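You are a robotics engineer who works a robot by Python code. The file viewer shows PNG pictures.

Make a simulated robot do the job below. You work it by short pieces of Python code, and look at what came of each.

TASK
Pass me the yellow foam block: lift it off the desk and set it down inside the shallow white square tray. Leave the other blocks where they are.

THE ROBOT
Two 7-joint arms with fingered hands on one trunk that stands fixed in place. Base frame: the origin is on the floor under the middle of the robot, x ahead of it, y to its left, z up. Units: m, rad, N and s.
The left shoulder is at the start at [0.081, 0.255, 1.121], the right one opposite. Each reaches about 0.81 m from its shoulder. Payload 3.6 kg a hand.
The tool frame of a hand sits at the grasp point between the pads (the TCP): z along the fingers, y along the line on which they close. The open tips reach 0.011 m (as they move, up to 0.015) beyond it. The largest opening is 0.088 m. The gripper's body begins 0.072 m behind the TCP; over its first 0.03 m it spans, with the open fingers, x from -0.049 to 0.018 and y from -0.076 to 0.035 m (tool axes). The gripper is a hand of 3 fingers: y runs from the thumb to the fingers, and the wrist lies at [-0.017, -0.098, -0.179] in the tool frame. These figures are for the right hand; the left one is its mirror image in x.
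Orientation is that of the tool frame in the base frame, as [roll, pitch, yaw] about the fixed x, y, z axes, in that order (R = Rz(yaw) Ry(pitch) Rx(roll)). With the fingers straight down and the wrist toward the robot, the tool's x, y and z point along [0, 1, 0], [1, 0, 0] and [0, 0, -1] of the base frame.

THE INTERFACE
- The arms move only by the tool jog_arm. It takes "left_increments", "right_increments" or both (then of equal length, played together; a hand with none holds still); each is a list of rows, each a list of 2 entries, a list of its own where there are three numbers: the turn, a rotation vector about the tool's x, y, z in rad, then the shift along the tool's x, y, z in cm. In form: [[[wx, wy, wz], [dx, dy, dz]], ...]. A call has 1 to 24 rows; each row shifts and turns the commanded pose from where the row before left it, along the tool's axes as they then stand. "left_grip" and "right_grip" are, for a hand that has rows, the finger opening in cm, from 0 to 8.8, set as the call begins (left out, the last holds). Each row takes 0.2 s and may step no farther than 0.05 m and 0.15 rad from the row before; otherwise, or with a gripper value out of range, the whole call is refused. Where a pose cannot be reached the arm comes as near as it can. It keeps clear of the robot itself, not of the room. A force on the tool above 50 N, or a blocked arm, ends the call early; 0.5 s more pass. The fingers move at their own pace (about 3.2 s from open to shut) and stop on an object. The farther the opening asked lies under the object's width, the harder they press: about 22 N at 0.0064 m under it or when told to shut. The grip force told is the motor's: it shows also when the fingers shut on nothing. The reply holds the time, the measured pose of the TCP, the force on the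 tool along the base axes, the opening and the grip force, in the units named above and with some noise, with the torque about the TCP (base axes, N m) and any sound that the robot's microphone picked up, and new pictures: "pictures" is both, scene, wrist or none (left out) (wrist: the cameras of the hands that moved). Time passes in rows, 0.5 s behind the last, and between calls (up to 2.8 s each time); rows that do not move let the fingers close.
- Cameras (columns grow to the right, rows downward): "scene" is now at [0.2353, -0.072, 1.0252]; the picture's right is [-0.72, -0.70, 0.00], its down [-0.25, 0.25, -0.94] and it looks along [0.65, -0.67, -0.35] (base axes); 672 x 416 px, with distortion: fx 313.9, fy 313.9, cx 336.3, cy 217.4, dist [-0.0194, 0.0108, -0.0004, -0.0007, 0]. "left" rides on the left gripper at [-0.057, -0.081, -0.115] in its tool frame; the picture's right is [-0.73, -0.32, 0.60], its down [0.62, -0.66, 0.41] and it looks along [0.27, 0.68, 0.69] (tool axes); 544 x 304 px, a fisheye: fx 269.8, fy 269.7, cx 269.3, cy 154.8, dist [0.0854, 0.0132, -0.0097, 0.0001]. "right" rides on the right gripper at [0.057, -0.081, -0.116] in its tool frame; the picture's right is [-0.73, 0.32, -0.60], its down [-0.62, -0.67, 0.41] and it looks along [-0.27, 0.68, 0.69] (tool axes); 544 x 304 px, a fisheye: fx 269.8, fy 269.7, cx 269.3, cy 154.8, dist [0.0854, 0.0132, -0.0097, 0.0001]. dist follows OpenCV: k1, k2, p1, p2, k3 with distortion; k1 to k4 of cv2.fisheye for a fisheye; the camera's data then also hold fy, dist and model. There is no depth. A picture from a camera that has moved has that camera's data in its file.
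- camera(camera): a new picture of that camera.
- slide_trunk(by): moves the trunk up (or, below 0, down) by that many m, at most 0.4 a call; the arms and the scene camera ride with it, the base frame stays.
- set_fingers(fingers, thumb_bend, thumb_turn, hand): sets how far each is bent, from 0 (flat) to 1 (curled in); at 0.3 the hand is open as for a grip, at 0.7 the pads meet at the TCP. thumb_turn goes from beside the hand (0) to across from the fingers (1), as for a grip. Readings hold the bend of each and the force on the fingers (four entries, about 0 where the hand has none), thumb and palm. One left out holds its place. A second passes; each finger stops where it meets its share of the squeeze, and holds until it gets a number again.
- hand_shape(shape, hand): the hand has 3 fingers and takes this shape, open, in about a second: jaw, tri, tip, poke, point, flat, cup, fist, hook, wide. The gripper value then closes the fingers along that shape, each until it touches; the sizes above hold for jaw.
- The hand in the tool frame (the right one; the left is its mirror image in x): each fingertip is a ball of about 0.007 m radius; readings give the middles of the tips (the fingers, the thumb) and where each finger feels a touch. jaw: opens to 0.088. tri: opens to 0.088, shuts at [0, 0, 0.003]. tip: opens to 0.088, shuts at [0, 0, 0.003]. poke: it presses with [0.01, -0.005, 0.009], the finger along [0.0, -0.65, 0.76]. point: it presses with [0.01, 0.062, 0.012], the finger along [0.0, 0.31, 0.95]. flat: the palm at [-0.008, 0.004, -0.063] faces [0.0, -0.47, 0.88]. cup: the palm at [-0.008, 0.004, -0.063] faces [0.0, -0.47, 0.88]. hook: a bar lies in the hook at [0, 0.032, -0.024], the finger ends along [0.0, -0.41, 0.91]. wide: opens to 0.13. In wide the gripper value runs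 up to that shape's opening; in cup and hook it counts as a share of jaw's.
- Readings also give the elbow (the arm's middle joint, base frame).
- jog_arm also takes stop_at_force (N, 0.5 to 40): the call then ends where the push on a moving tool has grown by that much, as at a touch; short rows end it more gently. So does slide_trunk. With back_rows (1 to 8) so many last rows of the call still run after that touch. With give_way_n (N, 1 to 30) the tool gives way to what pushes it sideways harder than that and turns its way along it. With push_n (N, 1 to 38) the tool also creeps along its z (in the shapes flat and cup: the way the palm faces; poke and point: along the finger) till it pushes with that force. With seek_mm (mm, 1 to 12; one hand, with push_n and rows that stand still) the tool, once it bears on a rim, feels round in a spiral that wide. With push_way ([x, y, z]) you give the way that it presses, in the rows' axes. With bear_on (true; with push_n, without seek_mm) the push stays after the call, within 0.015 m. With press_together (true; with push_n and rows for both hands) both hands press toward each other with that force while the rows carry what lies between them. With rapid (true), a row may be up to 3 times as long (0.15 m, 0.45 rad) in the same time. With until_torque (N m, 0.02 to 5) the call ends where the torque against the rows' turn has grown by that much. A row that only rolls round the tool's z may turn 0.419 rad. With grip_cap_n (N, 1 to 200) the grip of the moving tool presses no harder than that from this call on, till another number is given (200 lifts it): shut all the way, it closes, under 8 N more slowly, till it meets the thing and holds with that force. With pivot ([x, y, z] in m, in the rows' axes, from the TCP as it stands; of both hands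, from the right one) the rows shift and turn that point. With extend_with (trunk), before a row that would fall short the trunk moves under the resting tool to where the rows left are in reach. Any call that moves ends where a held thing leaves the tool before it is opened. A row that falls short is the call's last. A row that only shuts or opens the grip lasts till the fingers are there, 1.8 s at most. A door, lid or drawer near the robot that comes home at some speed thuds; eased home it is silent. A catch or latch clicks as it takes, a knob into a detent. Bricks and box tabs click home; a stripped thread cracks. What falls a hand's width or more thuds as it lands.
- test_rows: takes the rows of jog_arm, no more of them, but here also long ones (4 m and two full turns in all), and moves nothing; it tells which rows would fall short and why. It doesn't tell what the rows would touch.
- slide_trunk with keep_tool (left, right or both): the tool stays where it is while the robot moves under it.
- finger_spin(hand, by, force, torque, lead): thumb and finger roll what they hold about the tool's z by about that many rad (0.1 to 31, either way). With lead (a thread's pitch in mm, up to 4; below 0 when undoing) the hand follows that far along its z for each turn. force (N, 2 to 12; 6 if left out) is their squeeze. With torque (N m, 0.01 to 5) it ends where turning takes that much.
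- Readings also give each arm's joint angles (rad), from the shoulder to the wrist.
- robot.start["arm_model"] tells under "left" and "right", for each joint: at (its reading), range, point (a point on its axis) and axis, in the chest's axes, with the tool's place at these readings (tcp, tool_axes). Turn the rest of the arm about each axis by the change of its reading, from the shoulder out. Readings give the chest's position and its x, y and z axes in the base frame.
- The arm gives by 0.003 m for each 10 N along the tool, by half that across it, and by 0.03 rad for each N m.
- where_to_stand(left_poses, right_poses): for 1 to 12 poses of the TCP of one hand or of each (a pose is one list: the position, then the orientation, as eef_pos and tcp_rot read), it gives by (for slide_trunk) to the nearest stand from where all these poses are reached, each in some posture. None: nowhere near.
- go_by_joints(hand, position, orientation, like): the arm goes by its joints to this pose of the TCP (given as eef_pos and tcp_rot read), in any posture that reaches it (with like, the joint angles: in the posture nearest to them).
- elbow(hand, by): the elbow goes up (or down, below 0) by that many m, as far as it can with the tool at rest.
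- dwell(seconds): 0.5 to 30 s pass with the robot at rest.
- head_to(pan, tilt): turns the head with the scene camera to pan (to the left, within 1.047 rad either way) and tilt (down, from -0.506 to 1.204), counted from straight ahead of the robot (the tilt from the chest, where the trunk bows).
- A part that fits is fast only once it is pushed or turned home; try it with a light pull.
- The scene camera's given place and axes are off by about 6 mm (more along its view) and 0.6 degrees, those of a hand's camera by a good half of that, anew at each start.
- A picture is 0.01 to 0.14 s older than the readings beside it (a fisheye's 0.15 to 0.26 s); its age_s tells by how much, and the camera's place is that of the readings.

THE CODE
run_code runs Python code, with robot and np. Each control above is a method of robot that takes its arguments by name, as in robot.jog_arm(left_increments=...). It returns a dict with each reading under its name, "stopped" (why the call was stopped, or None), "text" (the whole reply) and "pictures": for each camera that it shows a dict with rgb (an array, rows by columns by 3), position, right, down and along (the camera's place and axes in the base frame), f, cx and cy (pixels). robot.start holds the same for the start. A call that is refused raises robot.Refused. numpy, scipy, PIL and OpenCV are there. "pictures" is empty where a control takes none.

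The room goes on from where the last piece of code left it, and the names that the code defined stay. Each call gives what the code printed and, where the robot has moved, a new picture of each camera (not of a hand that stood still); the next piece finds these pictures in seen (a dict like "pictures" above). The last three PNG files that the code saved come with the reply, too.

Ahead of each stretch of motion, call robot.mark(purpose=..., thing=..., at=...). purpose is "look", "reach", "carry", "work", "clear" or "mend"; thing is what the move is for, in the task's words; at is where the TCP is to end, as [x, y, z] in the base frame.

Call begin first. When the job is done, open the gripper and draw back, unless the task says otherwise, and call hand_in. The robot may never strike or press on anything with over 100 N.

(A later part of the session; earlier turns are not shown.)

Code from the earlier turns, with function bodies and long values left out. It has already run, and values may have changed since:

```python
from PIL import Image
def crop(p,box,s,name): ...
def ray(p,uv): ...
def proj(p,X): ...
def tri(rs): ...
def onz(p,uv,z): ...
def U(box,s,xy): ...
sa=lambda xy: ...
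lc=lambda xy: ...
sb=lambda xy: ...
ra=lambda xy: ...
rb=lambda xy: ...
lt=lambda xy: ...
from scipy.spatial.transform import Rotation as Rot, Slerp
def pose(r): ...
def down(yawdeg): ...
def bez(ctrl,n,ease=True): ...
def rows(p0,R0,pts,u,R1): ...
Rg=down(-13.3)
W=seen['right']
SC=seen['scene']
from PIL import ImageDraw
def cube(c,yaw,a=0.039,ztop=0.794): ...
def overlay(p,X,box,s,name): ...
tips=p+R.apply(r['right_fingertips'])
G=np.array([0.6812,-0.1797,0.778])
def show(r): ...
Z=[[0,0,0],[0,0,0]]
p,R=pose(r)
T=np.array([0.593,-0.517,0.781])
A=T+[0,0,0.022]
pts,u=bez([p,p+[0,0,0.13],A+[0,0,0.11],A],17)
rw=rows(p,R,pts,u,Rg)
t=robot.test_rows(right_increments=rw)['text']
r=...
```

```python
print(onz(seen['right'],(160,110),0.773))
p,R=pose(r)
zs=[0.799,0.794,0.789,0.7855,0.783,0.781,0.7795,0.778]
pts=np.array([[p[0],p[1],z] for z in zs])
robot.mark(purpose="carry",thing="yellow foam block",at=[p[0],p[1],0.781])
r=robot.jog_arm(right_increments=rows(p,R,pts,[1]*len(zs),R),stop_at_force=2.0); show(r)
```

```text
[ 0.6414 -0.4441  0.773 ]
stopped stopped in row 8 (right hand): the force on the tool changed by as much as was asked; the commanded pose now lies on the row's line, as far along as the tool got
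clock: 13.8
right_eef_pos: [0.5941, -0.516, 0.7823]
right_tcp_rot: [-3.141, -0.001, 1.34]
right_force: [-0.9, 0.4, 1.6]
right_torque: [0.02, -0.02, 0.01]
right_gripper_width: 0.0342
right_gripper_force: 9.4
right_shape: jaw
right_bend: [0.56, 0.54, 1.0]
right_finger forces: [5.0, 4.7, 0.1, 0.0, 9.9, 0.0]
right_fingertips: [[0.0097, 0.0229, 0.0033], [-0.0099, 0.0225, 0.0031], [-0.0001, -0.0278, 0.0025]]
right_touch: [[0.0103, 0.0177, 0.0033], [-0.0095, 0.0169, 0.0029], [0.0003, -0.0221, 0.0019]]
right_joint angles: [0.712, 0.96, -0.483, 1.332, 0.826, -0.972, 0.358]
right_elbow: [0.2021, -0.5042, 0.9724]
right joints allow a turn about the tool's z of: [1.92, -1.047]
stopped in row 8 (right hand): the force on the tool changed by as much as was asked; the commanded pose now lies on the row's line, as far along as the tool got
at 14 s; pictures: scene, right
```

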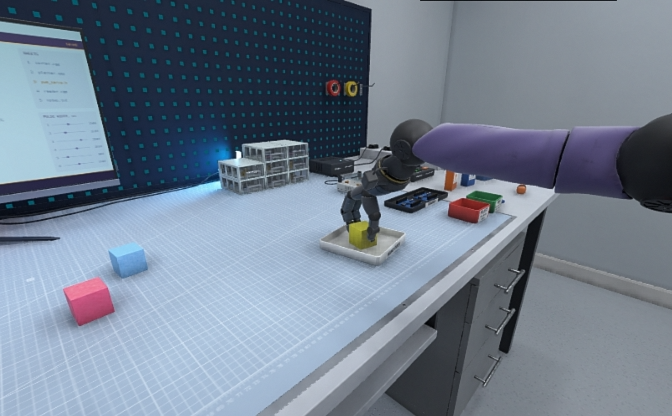

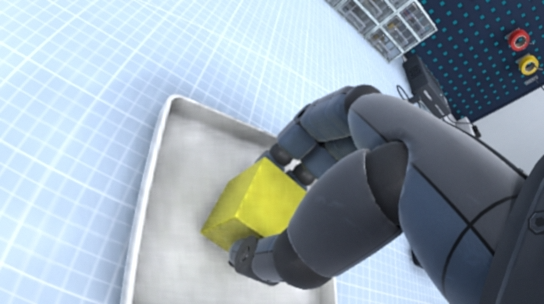

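```python
p,R=pose(r)
E=p+[-0.07,0.015,0.15]
robot.mark(purpose="clear",thing="yellow foam block",at=E.tolist())
r=robot.jog_arm(right_increments=[Z],right_grip=6.2); show(r)
if r['right_gripper_width']>0.052:
    p,R=pose(r)
    pts,u=bez([p,p+[0,0,0.12],E],8)
    r=robot.jog_arm(right_increments=rows(p,R,pts,u,R),right_grip=8.8); show(r)
    sc=robot.camera(camera='scene')['pictures']['scene']
    crop(sc,(300,200,420,280),8,'a.png'); crop(sc,(50,225,210,335),6,'b.png')
```

```text
stopped None
clock: 15.1
right_eef_pos: [0.5934, -0.517, 0.7827]
right_tcp_rot: [3.141, -0.001, 1.34]
right_force: [0.2, 0.2, -0.1]
right_mean force: [-0.32, 0.17, 0.32]
right_torque: [0.0, -0.03, 0.03]
right_gripper_width: 0.062
right_gripper_force: 0.1
right_shape: jaw
right_bend: [0.42, 0.41, 0.99]
right_finger forces: [0.0, 0.0, 0.0, 0.0, 0.0, 0.0]
right_fingertips: [[0.0101, 0.0384, 0.0032], [-0.01, 0.0374, 0.0034], [0.0009, -0.0403, 0.0021]]
right_joint angles: [0.707, 0.965, -0.482, 1.337, 0.826, -0.972, 0.36]
right_elbow: [0.2019, -0.5024, 0.9732]
right joints allow a turn about the tool's z of: [1.92, -1.047]
stopped None
clock: 17.2
right_eef_pos: [0.5251, -0.5006, 0.9316]
right_tcp_rot: [3.141, -0.001, 1.338]
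right_force: [0.1, 0.2, -0.9]
right_torque: [-0.01, -0.01, 0.03]
right_gripper_width: 0.0827
right_gripper_force: 0.1
right_shape: jaw
right_bend: [0.3, 0.34, 0.98]
right_finger forces: [0.1, 0.0, 0.1, 0.0, 0.0, 0.1]
right_fingertips: [[0.0094, 0.051, 0.0047], [-0.0102, 0.0513, 0.0042], [-0.0004, -0.0513, 0.0015]]
right_joint angles: [0.614, 1.312, -0.293, 1.817, 1.042, -1.236, 0.571]
right_elbow: [0.1428, -0.554, 1.054]
right joints allow a turn about the tool's z of: [2.967, -2.094]
at 17 s; pictures: scene, right, a.png, b.png
```

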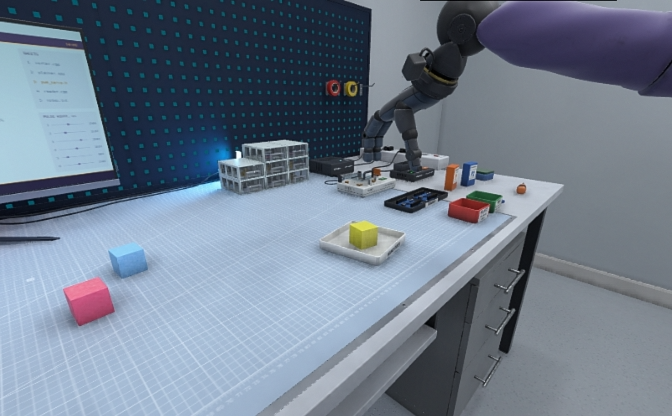

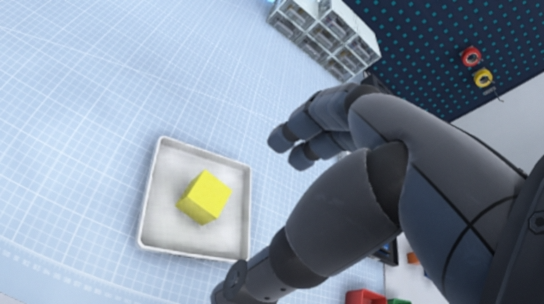

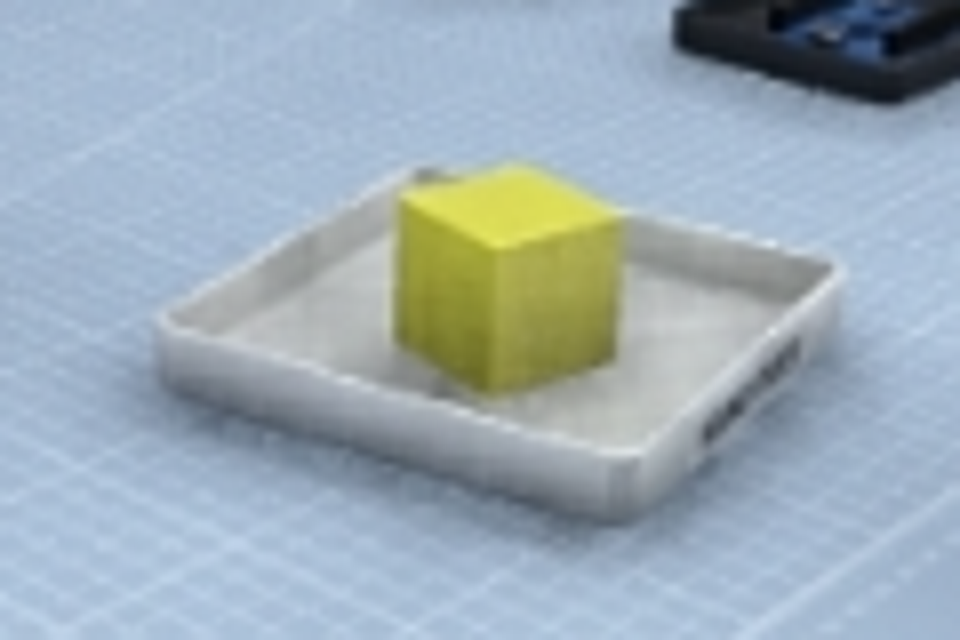

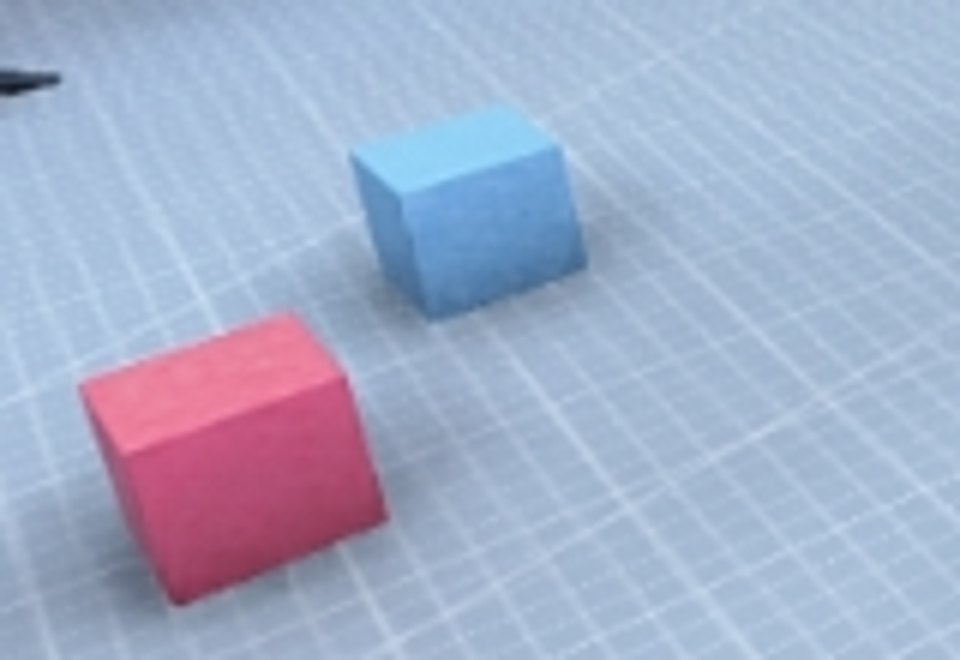

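Request:
hand_in()

```text
Handed in.
```

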